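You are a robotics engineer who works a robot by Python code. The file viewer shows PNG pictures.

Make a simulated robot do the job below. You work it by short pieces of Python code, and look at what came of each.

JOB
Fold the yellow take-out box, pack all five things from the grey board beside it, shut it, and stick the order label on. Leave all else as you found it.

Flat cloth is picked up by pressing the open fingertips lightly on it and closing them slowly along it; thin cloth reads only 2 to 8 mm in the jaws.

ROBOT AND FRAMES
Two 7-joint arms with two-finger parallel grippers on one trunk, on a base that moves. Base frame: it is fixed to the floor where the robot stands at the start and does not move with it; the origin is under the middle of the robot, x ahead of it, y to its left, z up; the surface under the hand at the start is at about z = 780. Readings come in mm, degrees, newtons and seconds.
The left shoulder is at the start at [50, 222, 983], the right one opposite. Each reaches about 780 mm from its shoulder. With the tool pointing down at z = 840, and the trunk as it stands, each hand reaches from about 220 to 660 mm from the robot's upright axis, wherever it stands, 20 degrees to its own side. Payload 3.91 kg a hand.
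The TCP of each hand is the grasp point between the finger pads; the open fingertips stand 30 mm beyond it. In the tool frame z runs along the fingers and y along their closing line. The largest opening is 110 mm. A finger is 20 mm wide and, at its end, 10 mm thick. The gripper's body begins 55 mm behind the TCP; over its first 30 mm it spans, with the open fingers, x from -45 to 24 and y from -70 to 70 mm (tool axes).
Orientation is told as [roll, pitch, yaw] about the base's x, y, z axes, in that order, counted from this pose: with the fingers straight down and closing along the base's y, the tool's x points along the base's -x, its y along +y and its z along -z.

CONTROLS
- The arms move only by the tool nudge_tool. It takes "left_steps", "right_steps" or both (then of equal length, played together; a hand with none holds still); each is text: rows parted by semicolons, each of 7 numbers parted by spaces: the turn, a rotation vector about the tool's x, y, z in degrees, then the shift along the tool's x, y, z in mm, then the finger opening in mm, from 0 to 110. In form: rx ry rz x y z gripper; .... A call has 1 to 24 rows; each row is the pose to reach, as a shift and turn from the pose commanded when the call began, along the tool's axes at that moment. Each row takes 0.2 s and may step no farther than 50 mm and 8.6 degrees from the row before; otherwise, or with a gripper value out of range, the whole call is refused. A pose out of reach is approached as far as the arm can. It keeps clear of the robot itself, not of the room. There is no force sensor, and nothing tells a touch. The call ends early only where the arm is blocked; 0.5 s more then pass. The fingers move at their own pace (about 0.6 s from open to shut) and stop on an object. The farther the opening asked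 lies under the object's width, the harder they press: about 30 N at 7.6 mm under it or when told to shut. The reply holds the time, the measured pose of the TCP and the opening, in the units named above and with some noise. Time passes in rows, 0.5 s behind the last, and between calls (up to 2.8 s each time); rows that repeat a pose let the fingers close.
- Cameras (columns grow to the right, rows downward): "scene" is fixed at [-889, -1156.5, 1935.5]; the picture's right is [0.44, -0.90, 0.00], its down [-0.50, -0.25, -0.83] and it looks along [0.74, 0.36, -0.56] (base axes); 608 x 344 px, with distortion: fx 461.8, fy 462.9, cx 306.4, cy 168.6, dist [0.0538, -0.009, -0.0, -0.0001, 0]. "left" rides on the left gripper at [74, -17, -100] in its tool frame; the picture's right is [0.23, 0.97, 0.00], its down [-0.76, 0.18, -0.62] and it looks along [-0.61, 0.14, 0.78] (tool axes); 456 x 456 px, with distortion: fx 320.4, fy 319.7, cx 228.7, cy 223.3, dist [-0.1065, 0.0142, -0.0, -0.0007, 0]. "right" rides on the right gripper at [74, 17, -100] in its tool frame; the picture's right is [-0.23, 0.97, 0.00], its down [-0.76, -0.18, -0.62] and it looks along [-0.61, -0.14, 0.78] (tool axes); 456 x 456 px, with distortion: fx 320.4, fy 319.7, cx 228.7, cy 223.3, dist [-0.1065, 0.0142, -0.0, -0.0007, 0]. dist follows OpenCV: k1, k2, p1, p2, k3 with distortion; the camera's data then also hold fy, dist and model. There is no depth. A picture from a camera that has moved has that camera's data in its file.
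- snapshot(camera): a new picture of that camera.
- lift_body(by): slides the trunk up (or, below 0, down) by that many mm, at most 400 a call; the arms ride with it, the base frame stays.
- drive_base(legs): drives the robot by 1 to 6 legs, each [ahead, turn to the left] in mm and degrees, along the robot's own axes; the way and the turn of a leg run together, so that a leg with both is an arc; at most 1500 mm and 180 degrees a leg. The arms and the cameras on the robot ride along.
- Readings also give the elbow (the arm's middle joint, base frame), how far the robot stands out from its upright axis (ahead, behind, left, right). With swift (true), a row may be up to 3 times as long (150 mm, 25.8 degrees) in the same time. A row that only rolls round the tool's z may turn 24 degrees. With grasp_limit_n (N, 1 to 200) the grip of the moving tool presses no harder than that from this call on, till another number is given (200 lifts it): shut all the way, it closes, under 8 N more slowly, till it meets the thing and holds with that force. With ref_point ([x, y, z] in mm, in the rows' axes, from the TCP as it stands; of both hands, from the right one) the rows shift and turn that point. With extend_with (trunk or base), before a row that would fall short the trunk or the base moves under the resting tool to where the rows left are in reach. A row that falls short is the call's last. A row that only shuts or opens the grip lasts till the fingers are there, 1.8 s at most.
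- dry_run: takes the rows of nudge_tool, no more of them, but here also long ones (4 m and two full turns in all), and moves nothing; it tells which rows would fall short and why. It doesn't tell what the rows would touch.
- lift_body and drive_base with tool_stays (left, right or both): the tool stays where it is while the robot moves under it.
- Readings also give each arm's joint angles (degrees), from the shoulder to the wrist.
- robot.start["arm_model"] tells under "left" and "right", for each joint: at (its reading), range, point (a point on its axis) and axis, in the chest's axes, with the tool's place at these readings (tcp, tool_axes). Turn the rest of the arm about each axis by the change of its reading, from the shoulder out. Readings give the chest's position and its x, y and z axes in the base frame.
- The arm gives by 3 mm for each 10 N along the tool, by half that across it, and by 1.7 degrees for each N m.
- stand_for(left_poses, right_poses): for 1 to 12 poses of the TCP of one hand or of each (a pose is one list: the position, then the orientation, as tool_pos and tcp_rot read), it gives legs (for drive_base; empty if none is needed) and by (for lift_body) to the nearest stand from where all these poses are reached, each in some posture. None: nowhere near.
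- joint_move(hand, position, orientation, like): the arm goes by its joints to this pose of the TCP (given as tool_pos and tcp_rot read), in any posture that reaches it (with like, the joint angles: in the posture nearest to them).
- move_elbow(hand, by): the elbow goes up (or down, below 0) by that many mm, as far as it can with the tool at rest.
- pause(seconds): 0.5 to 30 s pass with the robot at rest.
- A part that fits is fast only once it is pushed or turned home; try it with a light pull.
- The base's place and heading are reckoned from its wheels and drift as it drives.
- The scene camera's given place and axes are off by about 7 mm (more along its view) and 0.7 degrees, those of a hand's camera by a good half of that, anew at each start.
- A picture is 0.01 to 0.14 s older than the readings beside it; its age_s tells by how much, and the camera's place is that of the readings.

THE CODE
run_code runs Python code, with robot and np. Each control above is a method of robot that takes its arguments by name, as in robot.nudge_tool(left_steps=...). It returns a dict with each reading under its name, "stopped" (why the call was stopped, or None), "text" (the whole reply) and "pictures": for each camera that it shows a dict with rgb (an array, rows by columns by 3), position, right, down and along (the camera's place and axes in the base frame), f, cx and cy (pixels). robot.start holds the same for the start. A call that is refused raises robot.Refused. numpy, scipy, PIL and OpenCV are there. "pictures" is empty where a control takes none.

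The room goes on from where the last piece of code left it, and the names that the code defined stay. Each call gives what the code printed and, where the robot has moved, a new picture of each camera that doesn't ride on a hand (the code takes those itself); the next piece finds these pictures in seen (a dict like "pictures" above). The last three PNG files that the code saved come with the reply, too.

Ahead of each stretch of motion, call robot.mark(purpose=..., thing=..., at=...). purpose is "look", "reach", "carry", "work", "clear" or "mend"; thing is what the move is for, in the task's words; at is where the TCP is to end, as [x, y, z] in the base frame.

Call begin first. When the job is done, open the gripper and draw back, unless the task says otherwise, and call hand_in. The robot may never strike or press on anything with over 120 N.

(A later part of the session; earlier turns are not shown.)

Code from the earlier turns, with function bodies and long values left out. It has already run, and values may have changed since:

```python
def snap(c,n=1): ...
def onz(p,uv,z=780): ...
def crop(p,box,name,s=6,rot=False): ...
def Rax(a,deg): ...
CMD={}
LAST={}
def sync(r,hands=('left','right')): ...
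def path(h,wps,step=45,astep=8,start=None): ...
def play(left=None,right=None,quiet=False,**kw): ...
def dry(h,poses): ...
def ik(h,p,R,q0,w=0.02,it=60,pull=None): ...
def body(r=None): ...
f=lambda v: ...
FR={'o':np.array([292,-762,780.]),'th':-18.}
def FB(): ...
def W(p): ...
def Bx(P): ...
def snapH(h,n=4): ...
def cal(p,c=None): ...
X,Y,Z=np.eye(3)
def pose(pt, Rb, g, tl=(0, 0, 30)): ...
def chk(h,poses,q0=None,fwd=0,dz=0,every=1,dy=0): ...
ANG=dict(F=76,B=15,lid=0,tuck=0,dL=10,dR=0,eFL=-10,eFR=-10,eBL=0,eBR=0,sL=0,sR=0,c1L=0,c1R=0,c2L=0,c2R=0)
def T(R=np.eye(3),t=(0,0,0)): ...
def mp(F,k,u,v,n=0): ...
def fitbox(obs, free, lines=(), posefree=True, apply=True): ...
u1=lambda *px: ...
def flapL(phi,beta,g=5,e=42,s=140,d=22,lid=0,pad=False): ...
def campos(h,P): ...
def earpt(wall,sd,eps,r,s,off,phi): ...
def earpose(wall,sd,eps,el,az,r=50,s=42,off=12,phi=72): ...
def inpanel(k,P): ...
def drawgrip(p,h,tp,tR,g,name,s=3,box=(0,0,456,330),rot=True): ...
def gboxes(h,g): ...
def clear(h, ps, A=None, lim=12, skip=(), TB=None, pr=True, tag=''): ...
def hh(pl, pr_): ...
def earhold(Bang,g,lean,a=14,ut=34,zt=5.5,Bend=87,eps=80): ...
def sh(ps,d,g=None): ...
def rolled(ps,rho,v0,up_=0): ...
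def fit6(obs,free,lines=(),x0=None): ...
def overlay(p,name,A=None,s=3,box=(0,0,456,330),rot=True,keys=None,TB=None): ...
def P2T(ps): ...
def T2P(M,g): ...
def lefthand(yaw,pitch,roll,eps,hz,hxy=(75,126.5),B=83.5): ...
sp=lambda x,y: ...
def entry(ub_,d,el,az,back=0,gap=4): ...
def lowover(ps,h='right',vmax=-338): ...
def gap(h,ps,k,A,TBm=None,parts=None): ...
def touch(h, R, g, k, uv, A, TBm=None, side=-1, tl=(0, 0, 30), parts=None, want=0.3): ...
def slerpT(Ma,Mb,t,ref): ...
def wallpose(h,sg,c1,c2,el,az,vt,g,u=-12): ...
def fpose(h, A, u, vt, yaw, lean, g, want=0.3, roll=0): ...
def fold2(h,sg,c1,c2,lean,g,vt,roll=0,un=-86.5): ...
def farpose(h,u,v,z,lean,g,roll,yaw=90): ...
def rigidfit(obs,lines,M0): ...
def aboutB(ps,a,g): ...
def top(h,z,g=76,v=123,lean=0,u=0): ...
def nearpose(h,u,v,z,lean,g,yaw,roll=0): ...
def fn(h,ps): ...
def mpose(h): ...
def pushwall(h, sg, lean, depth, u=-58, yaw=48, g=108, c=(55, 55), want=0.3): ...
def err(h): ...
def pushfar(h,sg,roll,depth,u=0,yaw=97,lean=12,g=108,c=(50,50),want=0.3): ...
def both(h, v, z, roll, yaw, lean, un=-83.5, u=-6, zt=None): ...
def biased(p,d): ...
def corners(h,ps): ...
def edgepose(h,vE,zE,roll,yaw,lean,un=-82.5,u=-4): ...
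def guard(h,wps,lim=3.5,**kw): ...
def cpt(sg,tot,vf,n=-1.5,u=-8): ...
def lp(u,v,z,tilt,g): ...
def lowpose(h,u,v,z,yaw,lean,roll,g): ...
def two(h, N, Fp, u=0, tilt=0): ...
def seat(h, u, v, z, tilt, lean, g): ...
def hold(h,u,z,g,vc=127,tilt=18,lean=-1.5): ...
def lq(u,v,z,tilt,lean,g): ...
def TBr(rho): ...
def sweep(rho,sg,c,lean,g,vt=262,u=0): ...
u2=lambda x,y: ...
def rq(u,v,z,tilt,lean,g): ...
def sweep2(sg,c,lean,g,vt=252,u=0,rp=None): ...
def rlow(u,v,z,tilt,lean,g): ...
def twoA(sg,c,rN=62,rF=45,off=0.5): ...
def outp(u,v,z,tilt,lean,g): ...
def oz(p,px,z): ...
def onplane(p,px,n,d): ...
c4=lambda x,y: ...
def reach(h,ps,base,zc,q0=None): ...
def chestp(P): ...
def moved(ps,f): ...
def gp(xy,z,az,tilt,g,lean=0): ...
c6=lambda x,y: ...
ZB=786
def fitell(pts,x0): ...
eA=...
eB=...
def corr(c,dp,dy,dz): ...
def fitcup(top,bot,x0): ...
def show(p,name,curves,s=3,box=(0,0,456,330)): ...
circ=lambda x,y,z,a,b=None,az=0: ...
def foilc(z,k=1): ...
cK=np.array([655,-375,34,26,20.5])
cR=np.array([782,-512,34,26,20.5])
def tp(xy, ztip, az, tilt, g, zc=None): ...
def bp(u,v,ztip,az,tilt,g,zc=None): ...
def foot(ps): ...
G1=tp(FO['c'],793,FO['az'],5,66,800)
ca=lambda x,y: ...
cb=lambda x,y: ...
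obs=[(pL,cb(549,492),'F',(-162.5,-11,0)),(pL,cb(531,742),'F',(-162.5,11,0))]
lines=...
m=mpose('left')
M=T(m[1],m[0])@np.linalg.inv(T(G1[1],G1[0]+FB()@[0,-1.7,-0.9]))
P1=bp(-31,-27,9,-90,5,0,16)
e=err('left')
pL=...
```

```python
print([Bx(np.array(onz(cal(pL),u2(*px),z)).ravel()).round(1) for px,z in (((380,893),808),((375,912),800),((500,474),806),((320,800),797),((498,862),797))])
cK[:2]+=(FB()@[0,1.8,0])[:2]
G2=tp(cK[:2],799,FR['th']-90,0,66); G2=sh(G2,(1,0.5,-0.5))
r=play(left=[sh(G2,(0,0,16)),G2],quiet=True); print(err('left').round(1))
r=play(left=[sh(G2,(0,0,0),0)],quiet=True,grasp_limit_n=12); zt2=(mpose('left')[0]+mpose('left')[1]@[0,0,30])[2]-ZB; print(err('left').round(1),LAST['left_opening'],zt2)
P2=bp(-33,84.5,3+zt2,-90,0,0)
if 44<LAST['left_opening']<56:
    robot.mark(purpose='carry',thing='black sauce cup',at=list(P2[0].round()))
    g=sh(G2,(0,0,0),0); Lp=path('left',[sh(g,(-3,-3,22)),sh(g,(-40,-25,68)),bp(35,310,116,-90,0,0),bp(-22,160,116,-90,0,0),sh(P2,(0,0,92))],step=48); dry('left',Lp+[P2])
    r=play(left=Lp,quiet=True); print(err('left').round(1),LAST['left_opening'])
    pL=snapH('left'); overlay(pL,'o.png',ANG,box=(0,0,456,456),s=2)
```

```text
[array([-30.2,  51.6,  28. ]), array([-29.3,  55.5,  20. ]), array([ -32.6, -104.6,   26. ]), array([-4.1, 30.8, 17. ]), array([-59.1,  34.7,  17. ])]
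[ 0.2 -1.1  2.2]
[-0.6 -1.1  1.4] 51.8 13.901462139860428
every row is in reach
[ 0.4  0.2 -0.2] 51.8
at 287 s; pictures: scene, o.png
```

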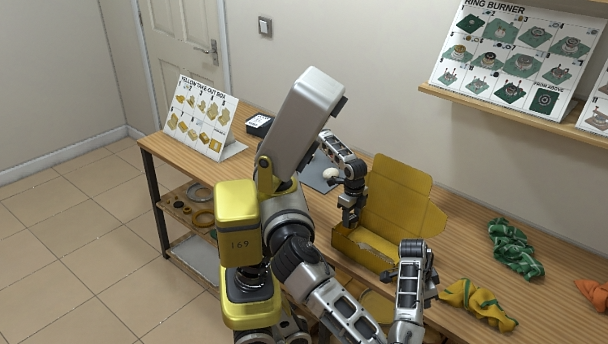

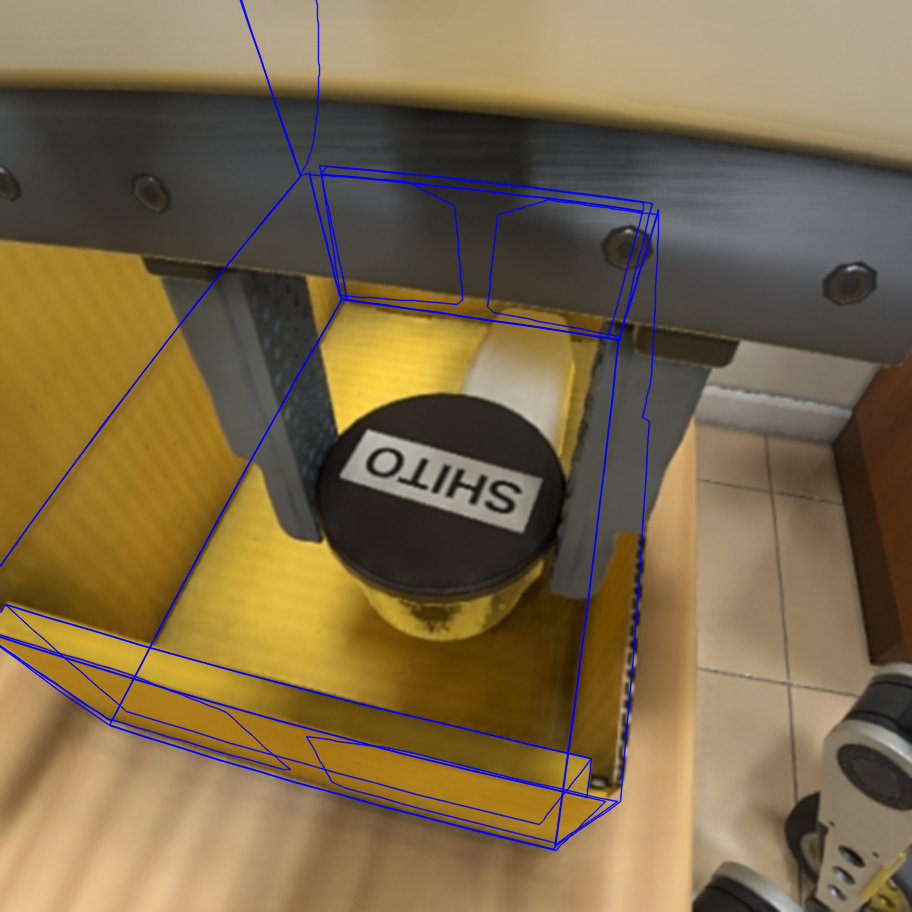

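```python
P2=bp(-33,84,3+zt2,-90,0,0)
r=play(left=[sh(P2,(0,0,60)),sh(P2,(0,0,26)),sh(P2,(0,0,7)),P2],quiet=True); e=err('left'); print(e.round(1),LAST['left_opening'])
if e[2]<4:
    robot.mark(purpose='clear',thing='black sauce cup',at=list(sh(P2,(0,0,90))[0].round()))
    r=play(left=[sh(P2,(0,0,0),60),sh(P2,(0,0,6),60),sh(P2,(0,0,45),60),sh(P2,(2,6,88),66)],quiet=True)
    pL=snapH('left'); overlay(pL,'o.png',ANG,box=(0,0,456,456),s=2)
    G3=tp(eA[:2],799,eA[5],8,72,808); pre=[G3[0]-G3[1][:,2]*48,G3[1],72]
    Lp=path('left',[bp(-5,190,115,-66,4,72),bp(85,300,105,-36,7,72),pre],step=49,astep=8.5); a=dry('left',Lp+[G3])
    for w in Lp: clear('left',w,lim=20,tag='',pr=False) and clear('left',w,lim=20)
    if 'every row' in a['text']:
        robot.mark(purpose='reach',thing='nearer white dough ball',at=list(G3[0].round()))
        r=play(left=Lp,quiet=True); print(err('left').round(1))
        p=snapH('left'); show(p,'a.png',[circ(*eA[:2],ZB+eA[4],eA[2],eA[3],eA[5]),circ(*cR[:2],ZB+33,26)]+foot(G3))
```

```text
[ 0.9 -0.3  0.5] 51.8
every row is in reach
[-1.9 -1.1  0.8]
at 292 s; pictures: scene, o.png, a.png
```

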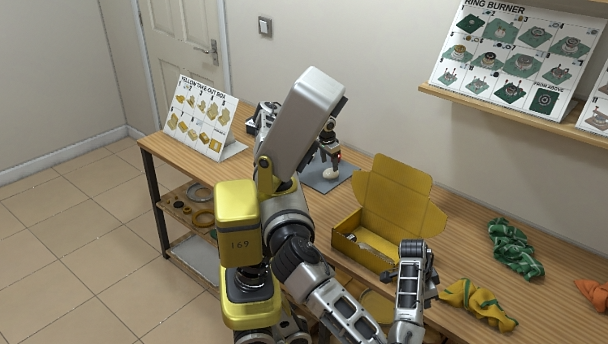

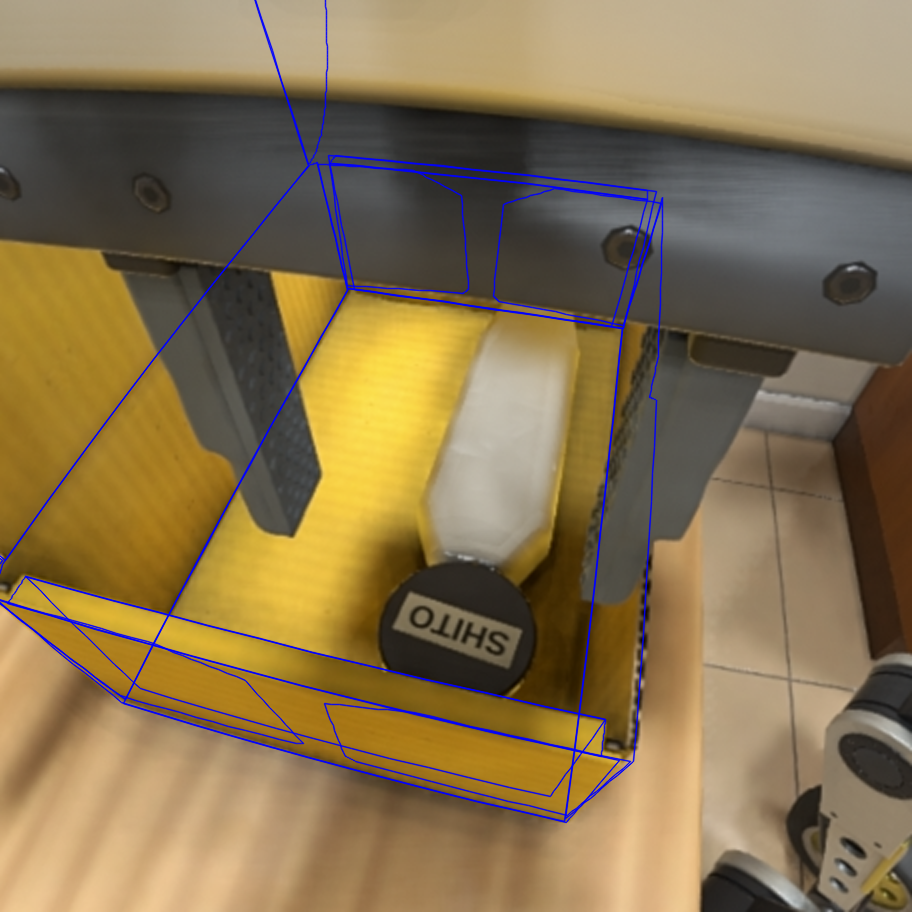

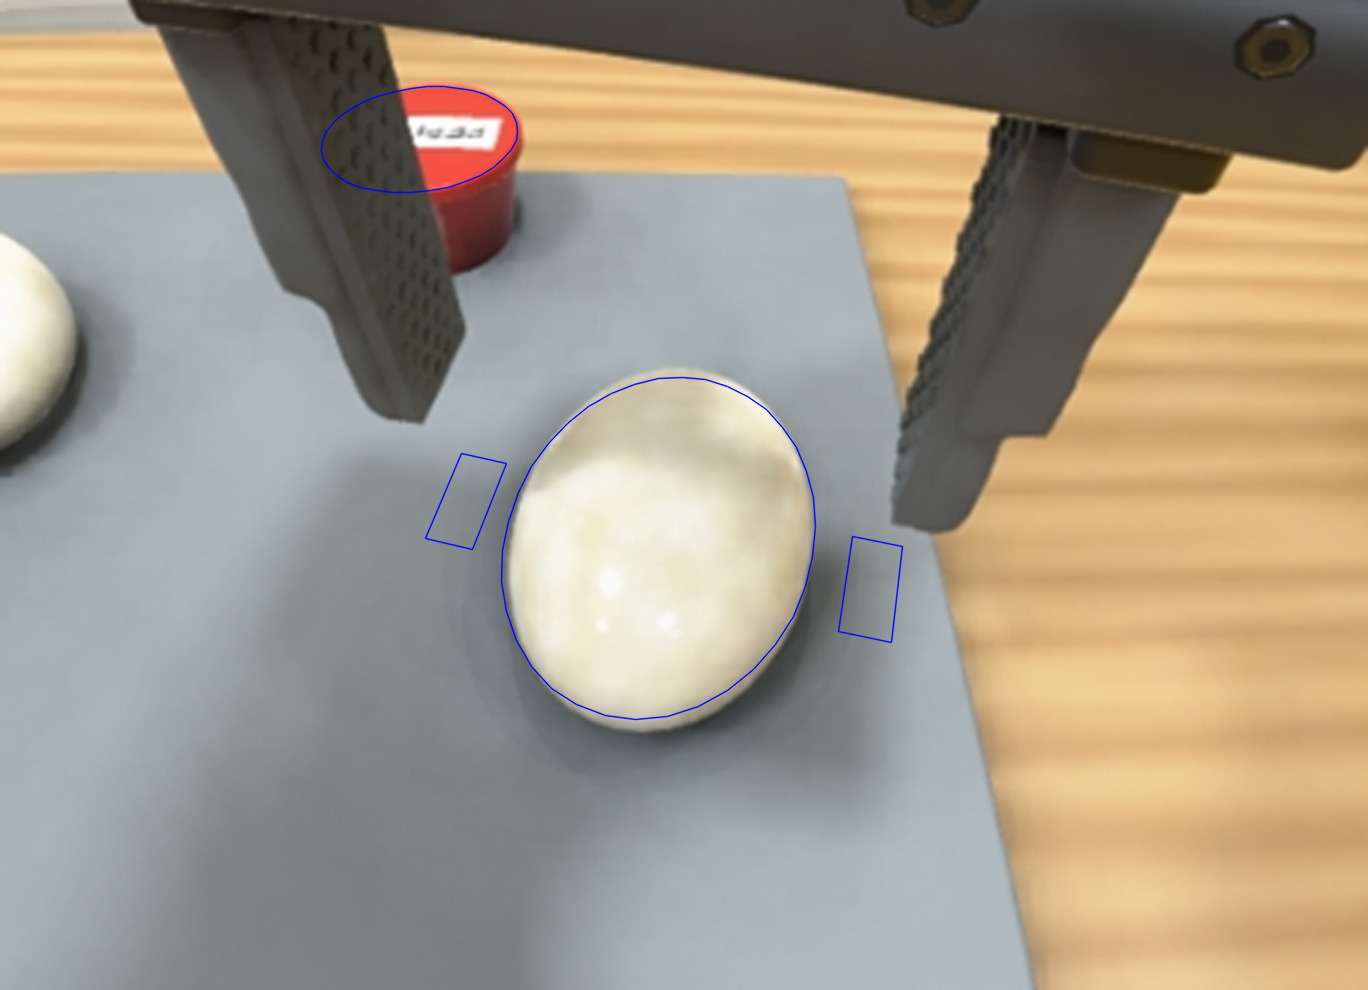

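```python
def tipz(h): m=mpose(h); return (m[0]+m[1]@[0,0,30])[2]
G3=sh(tp(eA[:2],798,eA[5],8,70,808),(0.8,0.3,0))
r=play(left=[[G3[0]-G3[1][:,2]*18,G3[1],70],G3],quiet=True); print(err('left').round(1))
r=play(left=[sh(G3,(0,0,0),0)],quiet=True,grasp_limit_n=12); zt3=tipz('left')-ZB; print(err('left').round(1),LAST['left_opening'],zt3)
P3=bp(38.5,70,3+zt3,0,8,0,25)
clear('left',sh(P3,(0,0,0),65),lim=12); clear('left',sh(P3,(-8,0,92),65),lim=16)
if 48<LAST['left_opening']<62:
    robot.mark(purpose='carry',thing='nearer white dough ball',at=list(P3[0].round()))
    g=sh(G3,(0,0,0),0); Lp=path('left',[sh(g,(-5,0,22)),sh(g,(-60,-10,72)),bp(70,290,118,-4,8,0,128),bp(22,200,118,0,8,0,128),sh(P3,(-8,0,92))],step=48); dry('left',Lp+[P3])
    for w in Lp: clear('left',w,lim=15,pr=False) and clear('left',sh(w,(0,0,0),57),lim=15)
    r=play(left=Lp,quiet=True); print(err('left').round(1),LAST['left_opening'])
    pL=snapH('left'); overlay(pL,'o.png',ANG,box=(0,0,456,456),s=2)
```

```text
[-0.9 -0.6 -0.5]
[-0.8 -0.8 -0.5] 56.4 11.506893974431705
 base:tip++10,tip-+10 eBL:fin++7,blk++4 sL:fin++9,blk++5,body+9 c1L:fin++1,blk+-4,body+9 c2L:tip++7,fin++1,blk+-4,body+9
 
every row is in reach
[-1.3 -1.5 -1.5] 56.4
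at 298 s; pictures: scene, o.png
```

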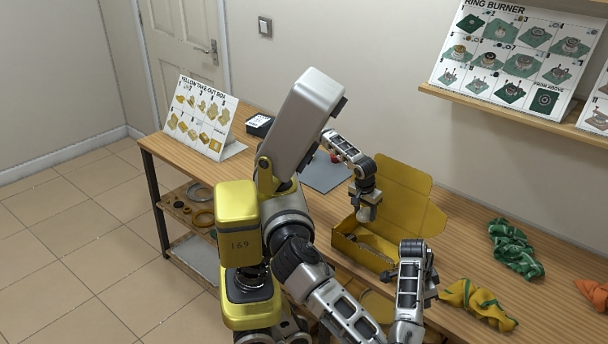

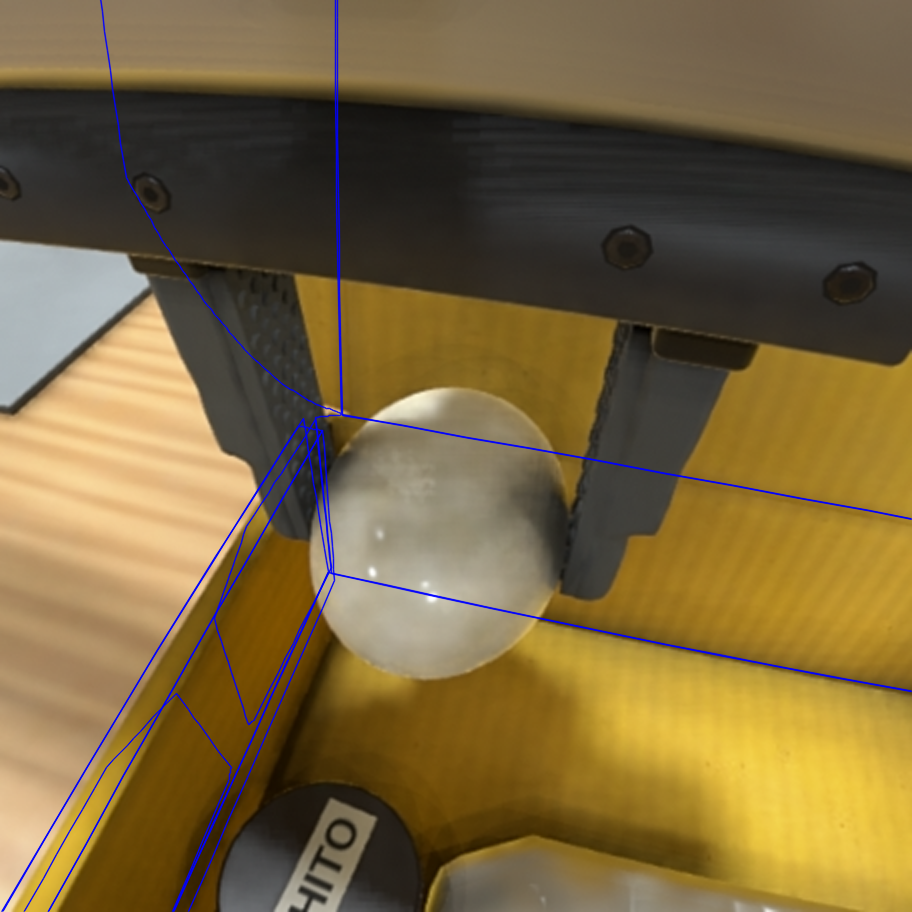

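```python
def leanab(ps,c,a): Q=FB()@Rax(X,a)@FB().T; c=W(c); return [c+Q@(ps[0]-c),Q@ps[1],ps[2]]
P3=leanab(bp(39,71.5,3+zt3+0.5,0,8,0,25),(39,71.5,25),5)
clear('left',sh(P3,(0,-1,0),63),lim=9)
r=play(left=[sh(P3,(-5,-3,60)),sh(P3,(-2,-2,28)),sh(P3,(0,0,8)),P3],quiet=True); e=err('left'); print(e.round(1),LAST['left_opening'])
if e[2]<4:
    robot.mark(purpose='clear',thing='nearer white dough ball',at=list(sh(P3,(-10,-5,92))[0].round()))
    r=play(left=[sh(P3,(0,0,0),63.5),sh(P3,(-1,-0.5,7),63.5),sh(P3,(-6,-3,45),64),sh(P3,(-14,-3,90),68)],quiet=True)
    pL=snapH('left'); overlay(pL,'o.png',ANG,box=(0,0,456,456),s=2)
c,B=body(); S_=c+B@[50,222,0]
for nm,xy in (('red',cR[:2]),('B',eB[:2])):
    d=xy-S_[:2]
    for dz in (0,-100,-150,-190):
        o=[]
        for az in ((np.degrees(np.arctan2(d[1],d[0])),) if nm=='red' else (25,)):
            for t in range(5,45,1):
                ps=tp(xy,800,az,t,60,812); w=ps[0]-190*ps[1][:,2]
                if np.linalg.norm(w-S_-[0,0,dz])<576: break
            o.append((round(az),t))
        print(nm,dz,o)
```

```text
base:tip-+7 c1L:fin++6,blk++2 c2L:tip++8,fin++4,blk++2
[-0.7 -1.3  0.8] 56.4
red 0 [(3, 30)]
red -100 [(3, 22)]
red -150 [(3, 20)]
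red -190 [(3, 20)]
B 0 [(25, 24)]
B -100 [(25, 17)]
B -150 [(25, 16)]
B -190 [(25, 16)]
at 301 s; pictures: scene, o.png
```

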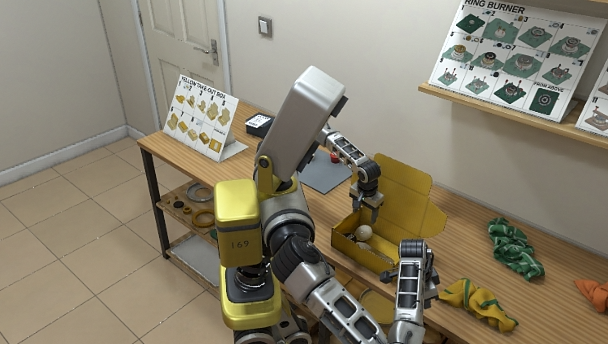

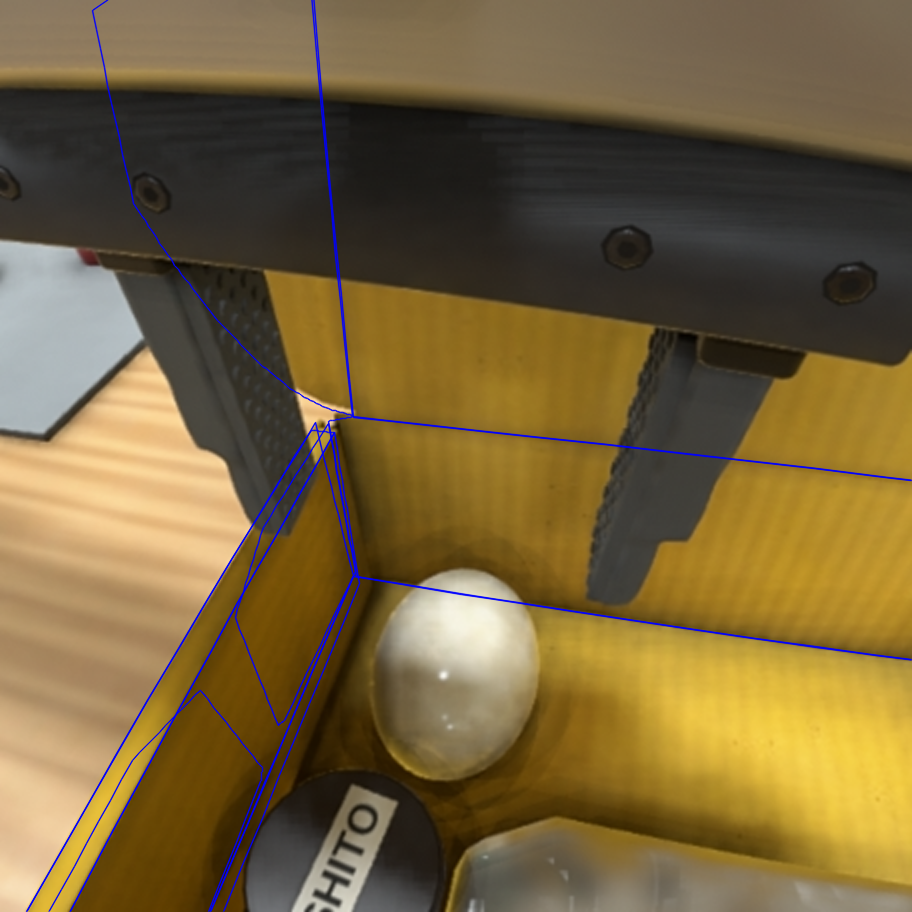

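```python
G4=tp(cR[:2],800,3,23,68,817); pre=[G4[0]-G4[1][:,2]*50,G4[1],68]
Lp=path('left',[bp(15,215,115,6,14,68),bp(110,305,105,14,20,68),pre],step=49,astep=8.5); a=dry('left',Lp)
for w in Lp: clear('left',w,lim=15,pr=False) and clear('left',w,lim=15)
if 'every row' in a['text']:
    robot.mark(purpose='reach',thing='red sauce cup',at=list(G4[0].round()))
    r=play(left=Lp,quiet=True); print(err('left').round(1))
    r=robot.lift_body(by=-110,tool_stays='left'); LAST.update(r); sync(r); print(r['stopped'],r['chest position'],r['left_tool_pos'],r['right_tool_pos'],r['left_elbow'],r['left_joint angles'])
    dry('left',[G4])
    p=snapH('left'); show(p,'a.png',[circ(*eB[:2],ZB+eB[4],eB[2],eB[3],eB[5]),circ(*cR[:2],ZB+33,26),circ(*cR[:2],ZB,20.5)]+foot(G4))
```

```text
every row is in reach
[-0.5 -0.9  2.1]
None [-72.0, -642.7, 1069.9] [755.4, -513.8, 875.8] [4.8, -1086.1, 855.1] [405.9, -425.7, 1065.5] [88.5, 81.5, -93.1, 51.0, 81.9, -65.5, 28.2]
every row is in reach
at 306 s; pictures: scene, a.png
```

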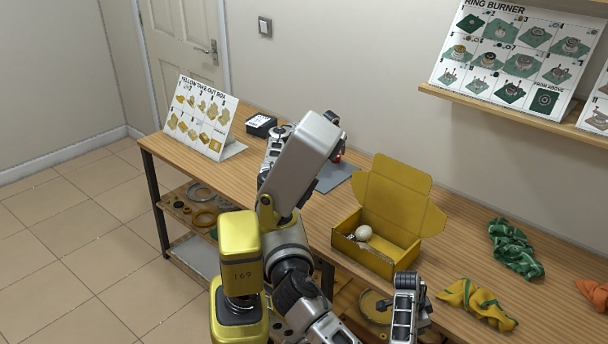

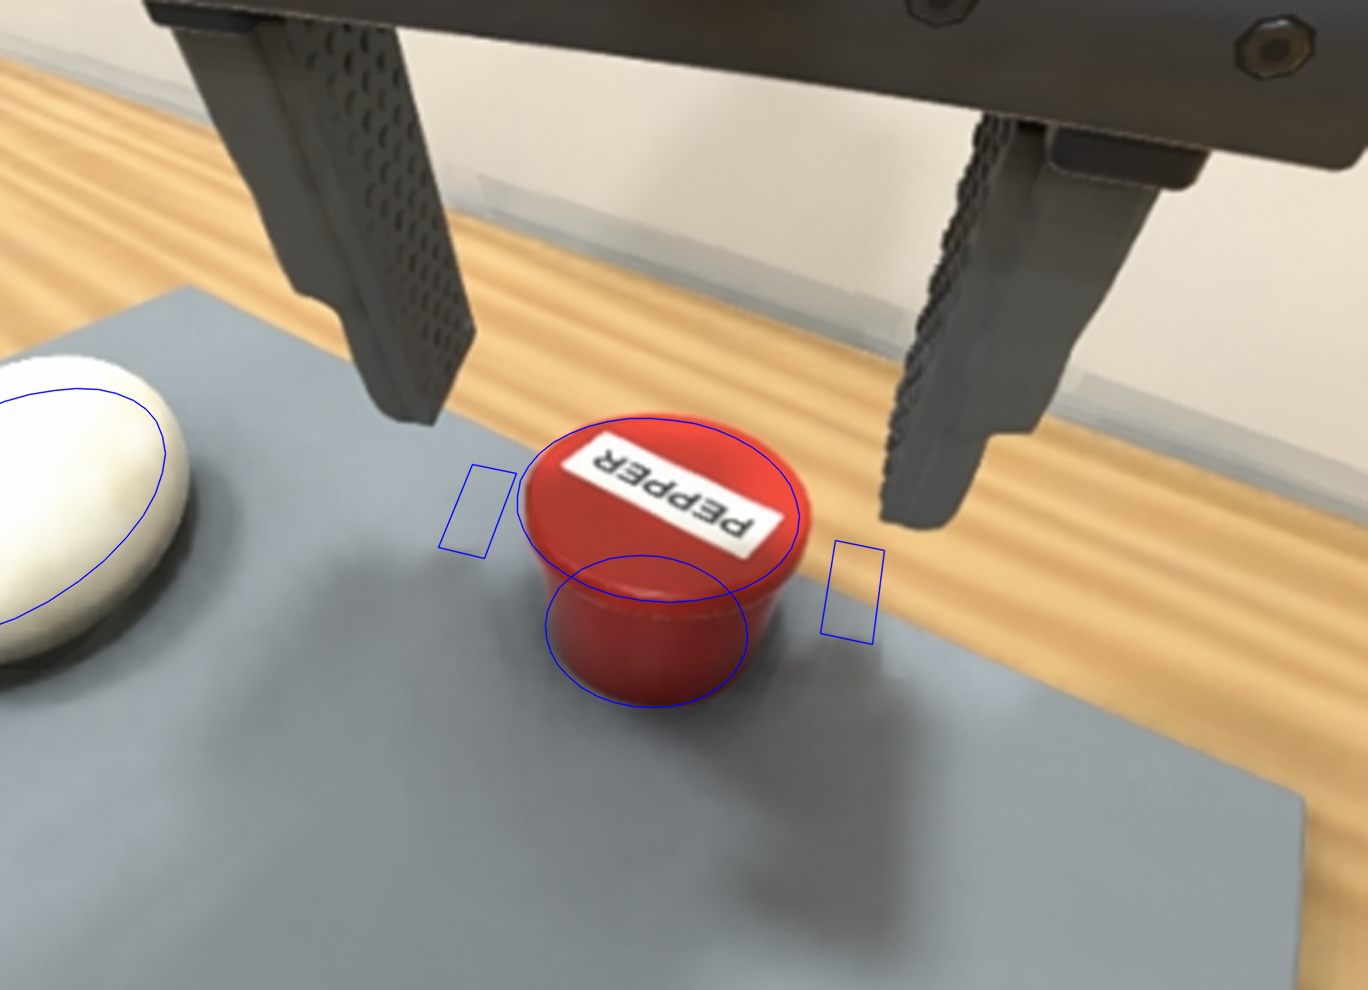

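```python
cR[:2]+=[0.5,-1.6]
G4=tp(cR[:2],799.5,3,23,67,817)
P4=bp(52,2,17,0,23,0,34)
clear('left',sh(P4,(0,0,0),60),lim=14)
for dz in (30,60,92): clear('left',sh(P4,(0,0,dz),52),lim=14,tag=str(dz))
g=sh(G4,(0,0,0),0); Cw=[sh(g,(-8,-3,22)),sh(g,(-80,-25,72)),bp(95,300,120,10,23,0,137),bp(35,190,120,3,23,0,137),sh(P4,(-4,0,92))]
r=play(left=[[G4[0]-G4[1][:,2]*20,G4[1],67],G4],quiet=True); print(err('left').round(1))
r=play(left=[g],quiet=True,grasp_limit_n=12); zt4=tipz('left')-ZB; print(err('left').round(1),LAST['left_opening'],zt4)
Lp=path('left',Cw,step=48); a=dry('left',Lp+[P4])
for w in Lp: clear('left',w,lim=15,pr=False) and clear('left',sh(w,(0,0,0),52),lim=15)
if 46<LAST['left_opening']<56 and 'every row' in a['text']:
    robot.mark(purpose='carry',thing='red sauce cup',at=list(P4[0].round()))
    r=play(left=Lp,quiet=True); print(err('left').round(1),LAST['left_opening'])
    pL=snapH('left'); overlay(pL,'o.png',ANG,box=(0,0,456,456),s=2)
```

```text
base:tip++10,tip-+10 F:cam+8 B:tip++13,tip-+13 table:tip++13,tip-+13
30 
60 
92 
[-0.9 -1.4 -0.9]
[-0.7 -0.7  0.7] 52.0 14.164816654476681
left hand would fall short: row 11 (row 11: joint 4 at its end (1 is at the shoulder); short by 8.0 mm and 0.0 degrees; another posture of the arm reaches the last pose; with extend_with the robot looks for a place from which the rows are in reach)
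at 308 s; pictures: scene
```

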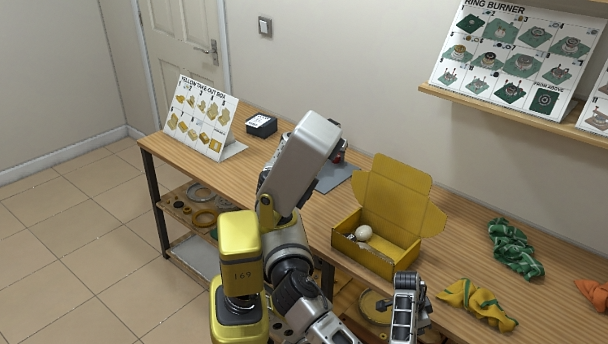

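```python
import linecache,inspect,re
ks=[k for k in linecache.cache if k.startswith('code')]
ks.sort(key=lambda k:int(re.sub(r'\D','',k) or 0))
print(ks[-5:])
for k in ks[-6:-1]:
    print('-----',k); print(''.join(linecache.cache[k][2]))
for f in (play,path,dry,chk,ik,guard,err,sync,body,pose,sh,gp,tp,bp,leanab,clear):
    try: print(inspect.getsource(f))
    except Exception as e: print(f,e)
```

```text
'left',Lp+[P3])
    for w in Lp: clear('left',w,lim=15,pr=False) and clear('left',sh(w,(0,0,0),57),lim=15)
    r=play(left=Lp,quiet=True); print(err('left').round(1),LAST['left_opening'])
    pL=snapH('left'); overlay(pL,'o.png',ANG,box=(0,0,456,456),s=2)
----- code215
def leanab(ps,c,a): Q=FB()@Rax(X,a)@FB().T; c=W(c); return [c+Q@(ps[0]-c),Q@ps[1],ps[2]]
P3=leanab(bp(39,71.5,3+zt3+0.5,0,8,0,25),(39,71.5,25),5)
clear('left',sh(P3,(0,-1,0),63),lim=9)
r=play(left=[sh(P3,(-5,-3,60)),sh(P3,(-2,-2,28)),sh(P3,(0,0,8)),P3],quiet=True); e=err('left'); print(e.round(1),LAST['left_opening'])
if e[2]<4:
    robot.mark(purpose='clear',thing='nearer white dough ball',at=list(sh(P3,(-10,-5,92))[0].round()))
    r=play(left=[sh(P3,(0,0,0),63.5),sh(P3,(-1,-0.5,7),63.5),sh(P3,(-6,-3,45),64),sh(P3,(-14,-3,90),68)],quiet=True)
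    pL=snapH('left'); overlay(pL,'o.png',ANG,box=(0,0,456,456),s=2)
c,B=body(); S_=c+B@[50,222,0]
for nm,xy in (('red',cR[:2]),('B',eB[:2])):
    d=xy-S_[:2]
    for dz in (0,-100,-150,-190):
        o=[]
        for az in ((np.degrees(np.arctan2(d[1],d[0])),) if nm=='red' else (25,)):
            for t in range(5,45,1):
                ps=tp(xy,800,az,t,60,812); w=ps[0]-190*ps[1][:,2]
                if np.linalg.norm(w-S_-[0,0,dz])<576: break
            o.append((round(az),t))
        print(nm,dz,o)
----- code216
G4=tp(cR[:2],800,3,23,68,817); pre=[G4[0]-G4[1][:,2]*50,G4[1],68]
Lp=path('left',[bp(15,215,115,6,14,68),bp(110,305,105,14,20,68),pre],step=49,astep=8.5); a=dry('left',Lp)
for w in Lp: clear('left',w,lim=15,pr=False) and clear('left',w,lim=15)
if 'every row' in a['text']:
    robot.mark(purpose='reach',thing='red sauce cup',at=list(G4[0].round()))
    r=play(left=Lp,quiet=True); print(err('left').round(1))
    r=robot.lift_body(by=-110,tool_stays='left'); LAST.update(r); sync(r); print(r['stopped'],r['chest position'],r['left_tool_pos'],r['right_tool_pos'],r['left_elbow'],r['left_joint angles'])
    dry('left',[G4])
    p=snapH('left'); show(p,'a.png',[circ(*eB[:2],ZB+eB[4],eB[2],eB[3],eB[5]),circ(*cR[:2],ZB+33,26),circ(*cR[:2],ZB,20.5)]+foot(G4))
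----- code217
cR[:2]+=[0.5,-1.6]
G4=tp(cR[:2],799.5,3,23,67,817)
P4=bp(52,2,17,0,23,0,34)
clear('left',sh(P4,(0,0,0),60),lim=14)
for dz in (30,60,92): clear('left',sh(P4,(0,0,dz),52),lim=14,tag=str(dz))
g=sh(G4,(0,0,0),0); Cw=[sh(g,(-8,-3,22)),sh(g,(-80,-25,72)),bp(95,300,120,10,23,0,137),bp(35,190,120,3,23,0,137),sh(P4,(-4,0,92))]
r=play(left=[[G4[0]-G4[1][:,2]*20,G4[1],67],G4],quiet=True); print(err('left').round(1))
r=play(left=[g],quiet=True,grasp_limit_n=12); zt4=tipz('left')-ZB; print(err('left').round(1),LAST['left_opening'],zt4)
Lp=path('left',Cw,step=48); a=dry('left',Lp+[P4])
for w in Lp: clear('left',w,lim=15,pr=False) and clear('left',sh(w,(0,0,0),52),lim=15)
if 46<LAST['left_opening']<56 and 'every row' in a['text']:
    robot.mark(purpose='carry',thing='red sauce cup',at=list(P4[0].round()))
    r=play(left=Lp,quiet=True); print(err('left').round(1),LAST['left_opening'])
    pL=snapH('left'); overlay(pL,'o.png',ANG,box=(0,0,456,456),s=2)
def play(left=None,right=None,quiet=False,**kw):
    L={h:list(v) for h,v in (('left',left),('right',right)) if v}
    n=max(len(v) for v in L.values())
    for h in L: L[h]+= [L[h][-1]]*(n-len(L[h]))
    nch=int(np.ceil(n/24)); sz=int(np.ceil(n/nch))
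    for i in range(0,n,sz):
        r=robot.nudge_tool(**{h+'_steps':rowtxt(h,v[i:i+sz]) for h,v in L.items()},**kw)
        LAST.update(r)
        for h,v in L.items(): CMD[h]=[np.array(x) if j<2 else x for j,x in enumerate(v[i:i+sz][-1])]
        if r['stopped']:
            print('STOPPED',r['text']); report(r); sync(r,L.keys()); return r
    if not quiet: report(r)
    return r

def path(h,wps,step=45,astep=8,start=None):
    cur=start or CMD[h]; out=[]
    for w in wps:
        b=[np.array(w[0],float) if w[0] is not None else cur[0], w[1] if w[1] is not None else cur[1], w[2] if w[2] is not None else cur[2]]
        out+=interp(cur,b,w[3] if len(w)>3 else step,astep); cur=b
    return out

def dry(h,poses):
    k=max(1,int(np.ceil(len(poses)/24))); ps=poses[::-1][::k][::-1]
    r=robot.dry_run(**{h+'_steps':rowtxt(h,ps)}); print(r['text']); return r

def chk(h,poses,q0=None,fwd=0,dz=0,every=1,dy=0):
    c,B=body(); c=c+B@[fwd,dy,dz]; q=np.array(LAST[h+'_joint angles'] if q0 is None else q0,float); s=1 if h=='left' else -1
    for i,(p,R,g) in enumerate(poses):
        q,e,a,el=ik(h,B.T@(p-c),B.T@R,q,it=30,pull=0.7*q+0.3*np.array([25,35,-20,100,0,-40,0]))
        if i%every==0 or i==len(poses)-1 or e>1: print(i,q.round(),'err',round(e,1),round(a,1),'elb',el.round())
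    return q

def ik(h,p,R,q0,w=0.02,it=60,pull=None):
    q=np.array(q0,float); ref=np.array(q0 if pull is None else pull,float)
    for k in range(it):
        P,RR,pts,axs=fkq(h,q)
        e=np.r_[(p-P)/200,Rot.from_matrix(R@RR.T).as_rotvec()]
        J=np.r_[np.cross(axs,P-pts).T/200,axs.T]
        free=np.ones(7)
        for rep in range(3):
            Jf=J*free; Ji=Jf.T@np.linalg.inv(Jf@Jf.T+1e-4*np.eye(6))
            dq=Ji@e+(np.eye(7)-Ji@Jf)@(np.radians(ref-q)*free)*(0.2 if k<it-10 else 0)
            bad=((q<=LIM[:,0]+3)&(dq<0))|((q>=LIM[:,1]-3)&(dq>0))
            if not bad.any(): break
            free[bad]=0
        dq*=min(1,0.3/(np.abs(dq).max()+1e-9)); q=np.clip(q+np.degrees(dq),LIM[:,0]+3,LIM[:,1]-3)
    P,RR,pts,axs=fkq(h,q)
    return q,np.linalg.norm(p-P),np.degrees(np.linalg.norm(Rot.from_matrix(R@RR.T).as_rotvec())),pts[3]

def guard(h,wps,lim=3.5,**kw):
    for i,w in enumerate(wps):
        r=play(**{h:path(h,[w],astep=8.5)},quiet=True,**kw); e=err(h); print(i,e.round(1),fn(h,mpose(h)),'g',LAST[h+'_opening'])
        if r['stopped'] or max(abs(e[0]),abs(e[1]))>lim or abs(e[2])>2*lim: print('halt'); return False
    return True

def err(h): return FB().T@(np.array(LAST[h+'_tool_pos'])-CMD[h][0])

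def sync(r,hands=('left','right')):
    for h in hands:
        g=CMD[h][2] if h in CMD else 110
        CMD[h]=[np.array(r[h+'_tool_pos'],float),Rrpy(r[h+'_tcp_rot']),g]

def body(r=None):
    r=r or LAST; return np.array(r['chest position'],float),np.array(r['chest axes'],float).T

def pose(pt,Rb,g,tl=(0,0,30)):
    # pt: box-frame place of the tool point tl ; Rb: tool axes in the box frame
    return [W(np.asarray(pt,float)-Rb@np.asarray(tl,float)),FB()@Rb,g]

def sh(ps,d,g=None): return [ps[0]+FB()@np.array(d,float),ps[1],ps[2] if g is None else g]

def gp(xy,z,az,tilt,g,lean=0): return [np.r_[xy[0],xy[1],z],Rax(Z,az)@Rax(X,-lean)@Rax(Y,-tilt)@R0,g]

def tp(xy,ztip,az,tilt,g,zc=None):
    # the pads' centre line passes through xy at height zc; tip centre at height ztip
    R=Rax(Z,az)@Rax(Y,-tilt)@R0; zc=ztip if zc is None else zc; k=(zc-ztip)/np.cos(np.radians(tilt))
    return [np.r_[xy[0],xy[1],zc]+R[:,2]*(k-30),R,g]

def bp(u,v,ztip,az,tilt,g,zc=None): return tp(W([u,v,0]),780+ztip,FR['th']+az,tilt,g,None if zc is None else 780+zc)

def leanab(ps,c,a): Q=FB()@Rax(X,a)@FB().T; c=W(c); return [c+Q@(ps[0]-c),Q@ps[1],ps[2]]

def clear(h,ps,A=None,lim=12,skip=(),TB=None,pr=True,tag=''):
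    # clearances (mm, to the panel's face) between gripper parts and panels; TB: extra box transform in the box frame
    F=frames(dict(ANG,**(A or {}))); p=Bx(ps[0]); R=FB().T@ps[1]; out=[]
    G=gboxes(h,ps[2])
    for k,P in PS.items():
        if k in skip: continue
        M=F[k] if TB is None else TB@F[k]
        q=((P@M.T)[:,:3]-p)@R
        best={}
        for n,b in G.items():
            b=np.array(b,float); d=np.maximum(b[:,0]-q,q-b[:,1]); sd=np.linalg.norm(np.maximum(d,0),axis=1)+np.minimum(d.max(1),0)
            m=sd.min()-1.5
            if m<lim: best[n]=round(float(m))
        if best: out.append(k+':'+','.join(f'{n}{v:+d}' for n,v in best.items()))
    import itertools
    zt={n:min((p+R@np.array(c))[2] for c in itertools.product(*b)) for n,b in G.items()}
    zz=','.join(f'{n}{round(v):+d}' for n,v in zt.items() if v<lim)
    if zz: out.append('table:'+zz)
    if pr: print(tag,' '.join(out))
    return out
at 308 s; pictures: none, as the robot has not moved
```

```python
c,B=body(); S_=c+B@[50,222,0]; print(S_,Bx(S_),LAST['left_joint angles'],LAST['left_opening'])
print(CMD['left'][0],Bx(CMD['left'][0]),Bx(np.r_[eB[:2],800]))
g=CMD['left']
def wd(ps): return np.linalg.norm(ps[0]-190*ps[1][:,2]-S_)
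P4=bp(52,2,3+zt4,0,23,0,34)
for nm,Cw in (('a',[sh(g,(-8,-3,22)),sh(g,(-70,-25,72)),bp(135,300,115,-5,20,0,132),bp(60,200,115,-18,16,0,132),bp(40,100,112,-10,20,0,129),sh(P4,(-4,0,92))]),
              ('b',[sh(g,(-8,-3,22)),sh(g,(-70,-25,72)),bp(125,300,115,0,18,0,132),bp(45,195,115,-8,14,0,132),bp(42,100,112,-3,18,0,129),sh(P4,(-4,0,92))])):
    Lp=path('left',Cw,step=48); print(nm,[round(wd(w)) for w in Lp]); a=dry('left',Lp+[P4])
    for i,w in enumerate(Lp): clear('left',w,lim=25,pr=False) and clear('left',sh(w,(0,0,0),52),lim=25,tag=str(i))
pL=snapH('left'); overlay(pL,'o.png',ANG,box=(0,0,456,456),s=2)
p=snap('scene',1); crop(p,(0,0,608,344),'s.png',2,0)
```

```text
[ 135.6932 -549.7076 1070.    ] [-246.15418406  251.60186011  290.        ] [79.2, 72.5, -92.9, 34.0, 91.8, -58.2, 19.5] 52.0
[ 776.71225969 -513.52471095  827.1151456 ] [360.70785951 461.20409392  47.1151456 ] [297.17827796 570.1835747   20.        ]
a [561, 527, 493, 457, 421, 386, 352, 319, 295, 275, 258, 253, 254, 261, 281, 304, 330]
every row is in reach
8 dL:body+16
9 dL:tip-+20,fin-+18,body+14
12 
13 sL:tip++23 c1L:tip++23 c2L:tip++23
b [561, 527, 493, 456, 419, 383, 348, 314, 289, 268, 251, 257, 272, 289, 308, 330]
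every row is in reach
8 dL:body+15
9 dL:tip-+24,fin-+24,body+18
12 sL:tip++23 c1L:tip++23 c2L:tip++24
at 308 s; pictures: scene, o.png, s.png
```

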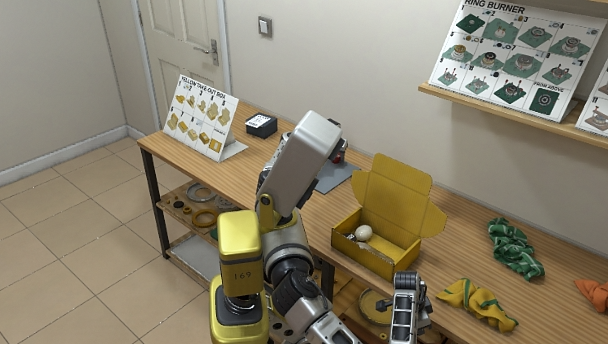

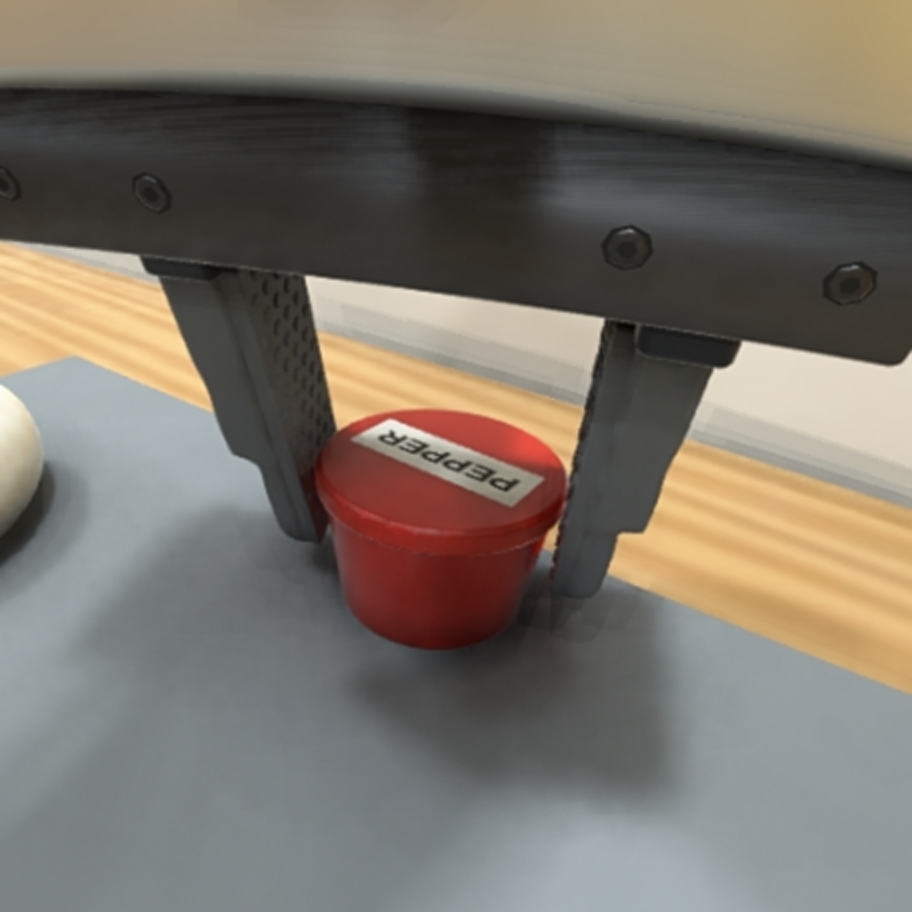

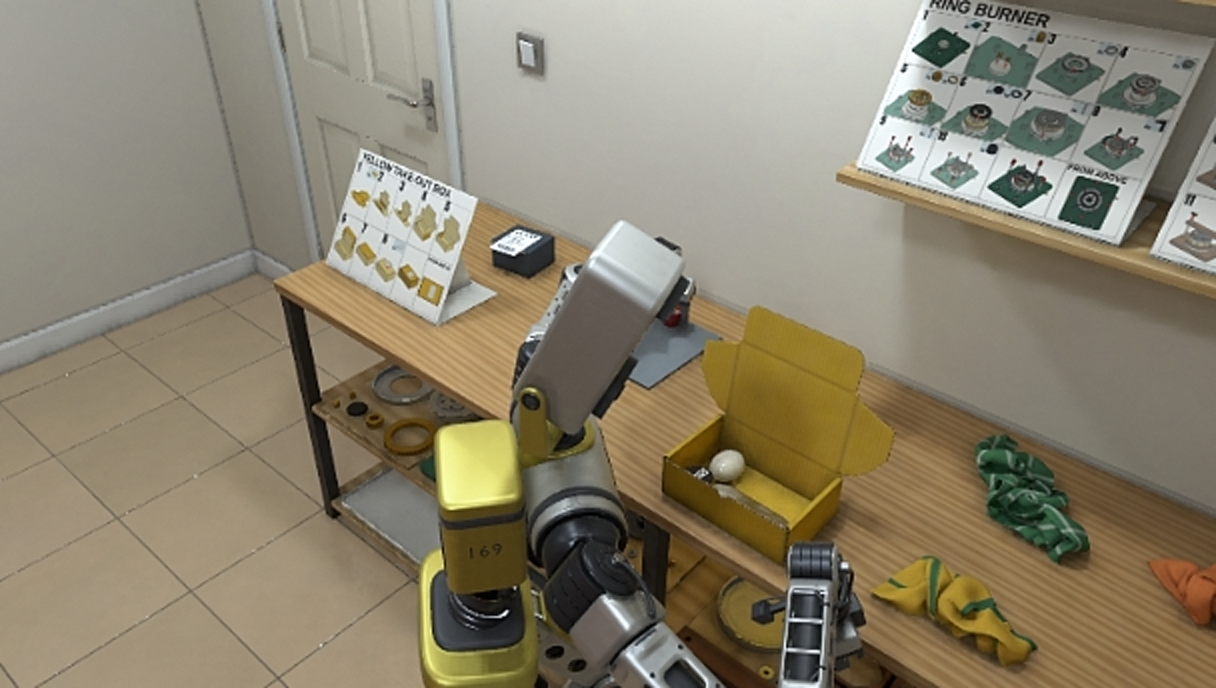

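```python
Cw=[sh(g,(-8,-3,22)),sh(g,(-70,-25,72)),bp(115,305,117,-3,19,0,134),bp(42,195,117,-14,16,0,134),bp(42,100,114,-6,19,0,131),sh(P4,(-4,0,92))]
Lp=path('left',Cw,step=48); a=dry('left',Lp+[P4])
bad=[clear('left',sh(w,(0,0,0),52),lim=14,pr=False) for w in Lp]; print([b for b in bad if b])
if 'every row' in a['text'] and not any(bad):
    robot.mark(purpose='carry',thing='red sauce cup',at=list(P4[0].round()))
    r=play(left=Lp,quiet=True); print(err('left').round(1),LAST['left_opening'],LAST['chest position'])
    pL=snapH('left'); overlay(pL,'o.png',ANG,box=(0,0,456,456),s=2)
```

```text
every row is in reach
[]
[ 0.  -0.2 -1.5] 52.0 [-72.2, -642.5, 1068.2]
at 312 s; pictures: scene, o.png
```

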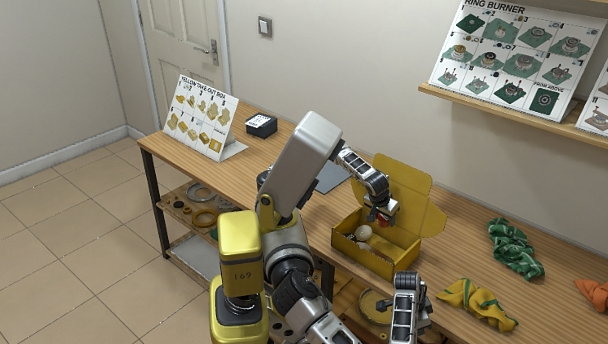

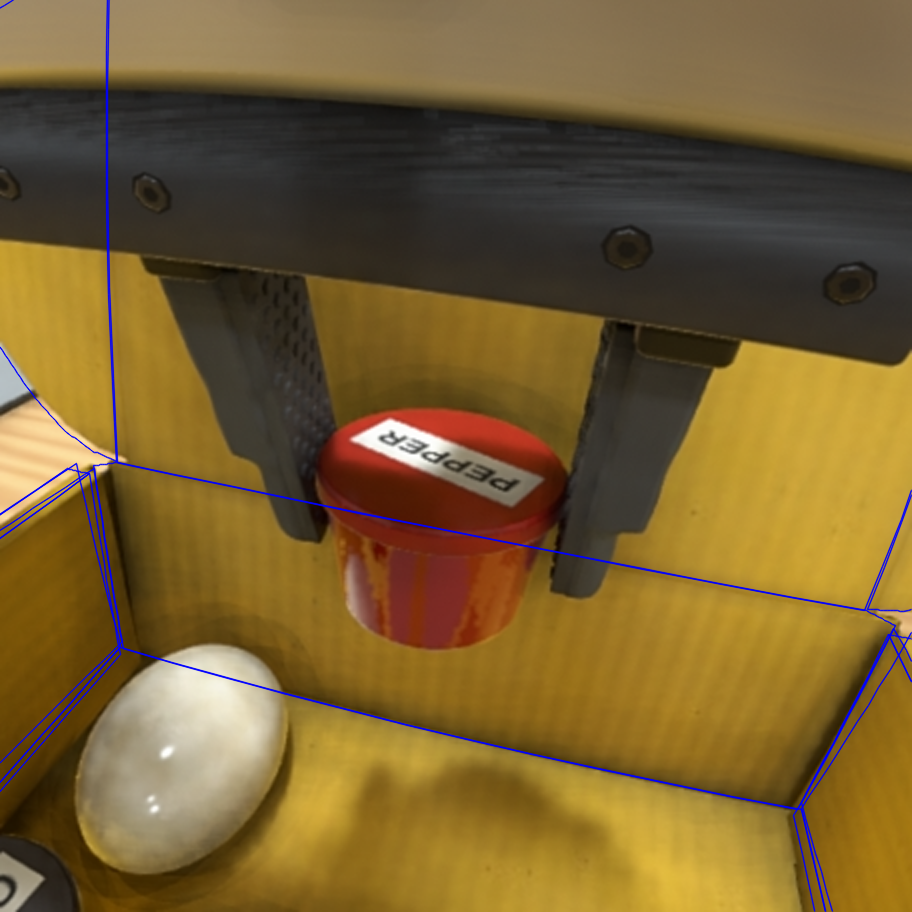

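```python
P4=bp(51,1,3+zt4+1.0,0,23,0,34)
r=play(left=[sh(P4,(-3,0,58)),sh(P4,(-1,0,27)),sh(P4,(0,0,8)),P4],quiet=True); e=err('left'); print(e.round(1),LAST['left_opening'],tipz('left')-780)
pL=snapH('left'); overlay(pL,'o.png',ANG,box=(0,0,456,456),s=2)
c,B=body(); S_=c+B@[50,222,0]
for t in (16,17,18,19,20):
    G5=tp(eB[:2],800,25,t,70,810); print(t,wd(G5))
print(eB)
```

```text
[ 0.2 -1.2  0.3] 52.0 18.44427394151876
16 575.6773535970706
17 572.3873507955974
18 569.1297764937927
19 565.9063797177581
20 562.7189315664324
[ 745.30615189 -391.35191792   37.55831244   28.19973198   22.41087454
   24.86391949]
at 313 s; pictures: scene, o.png
```

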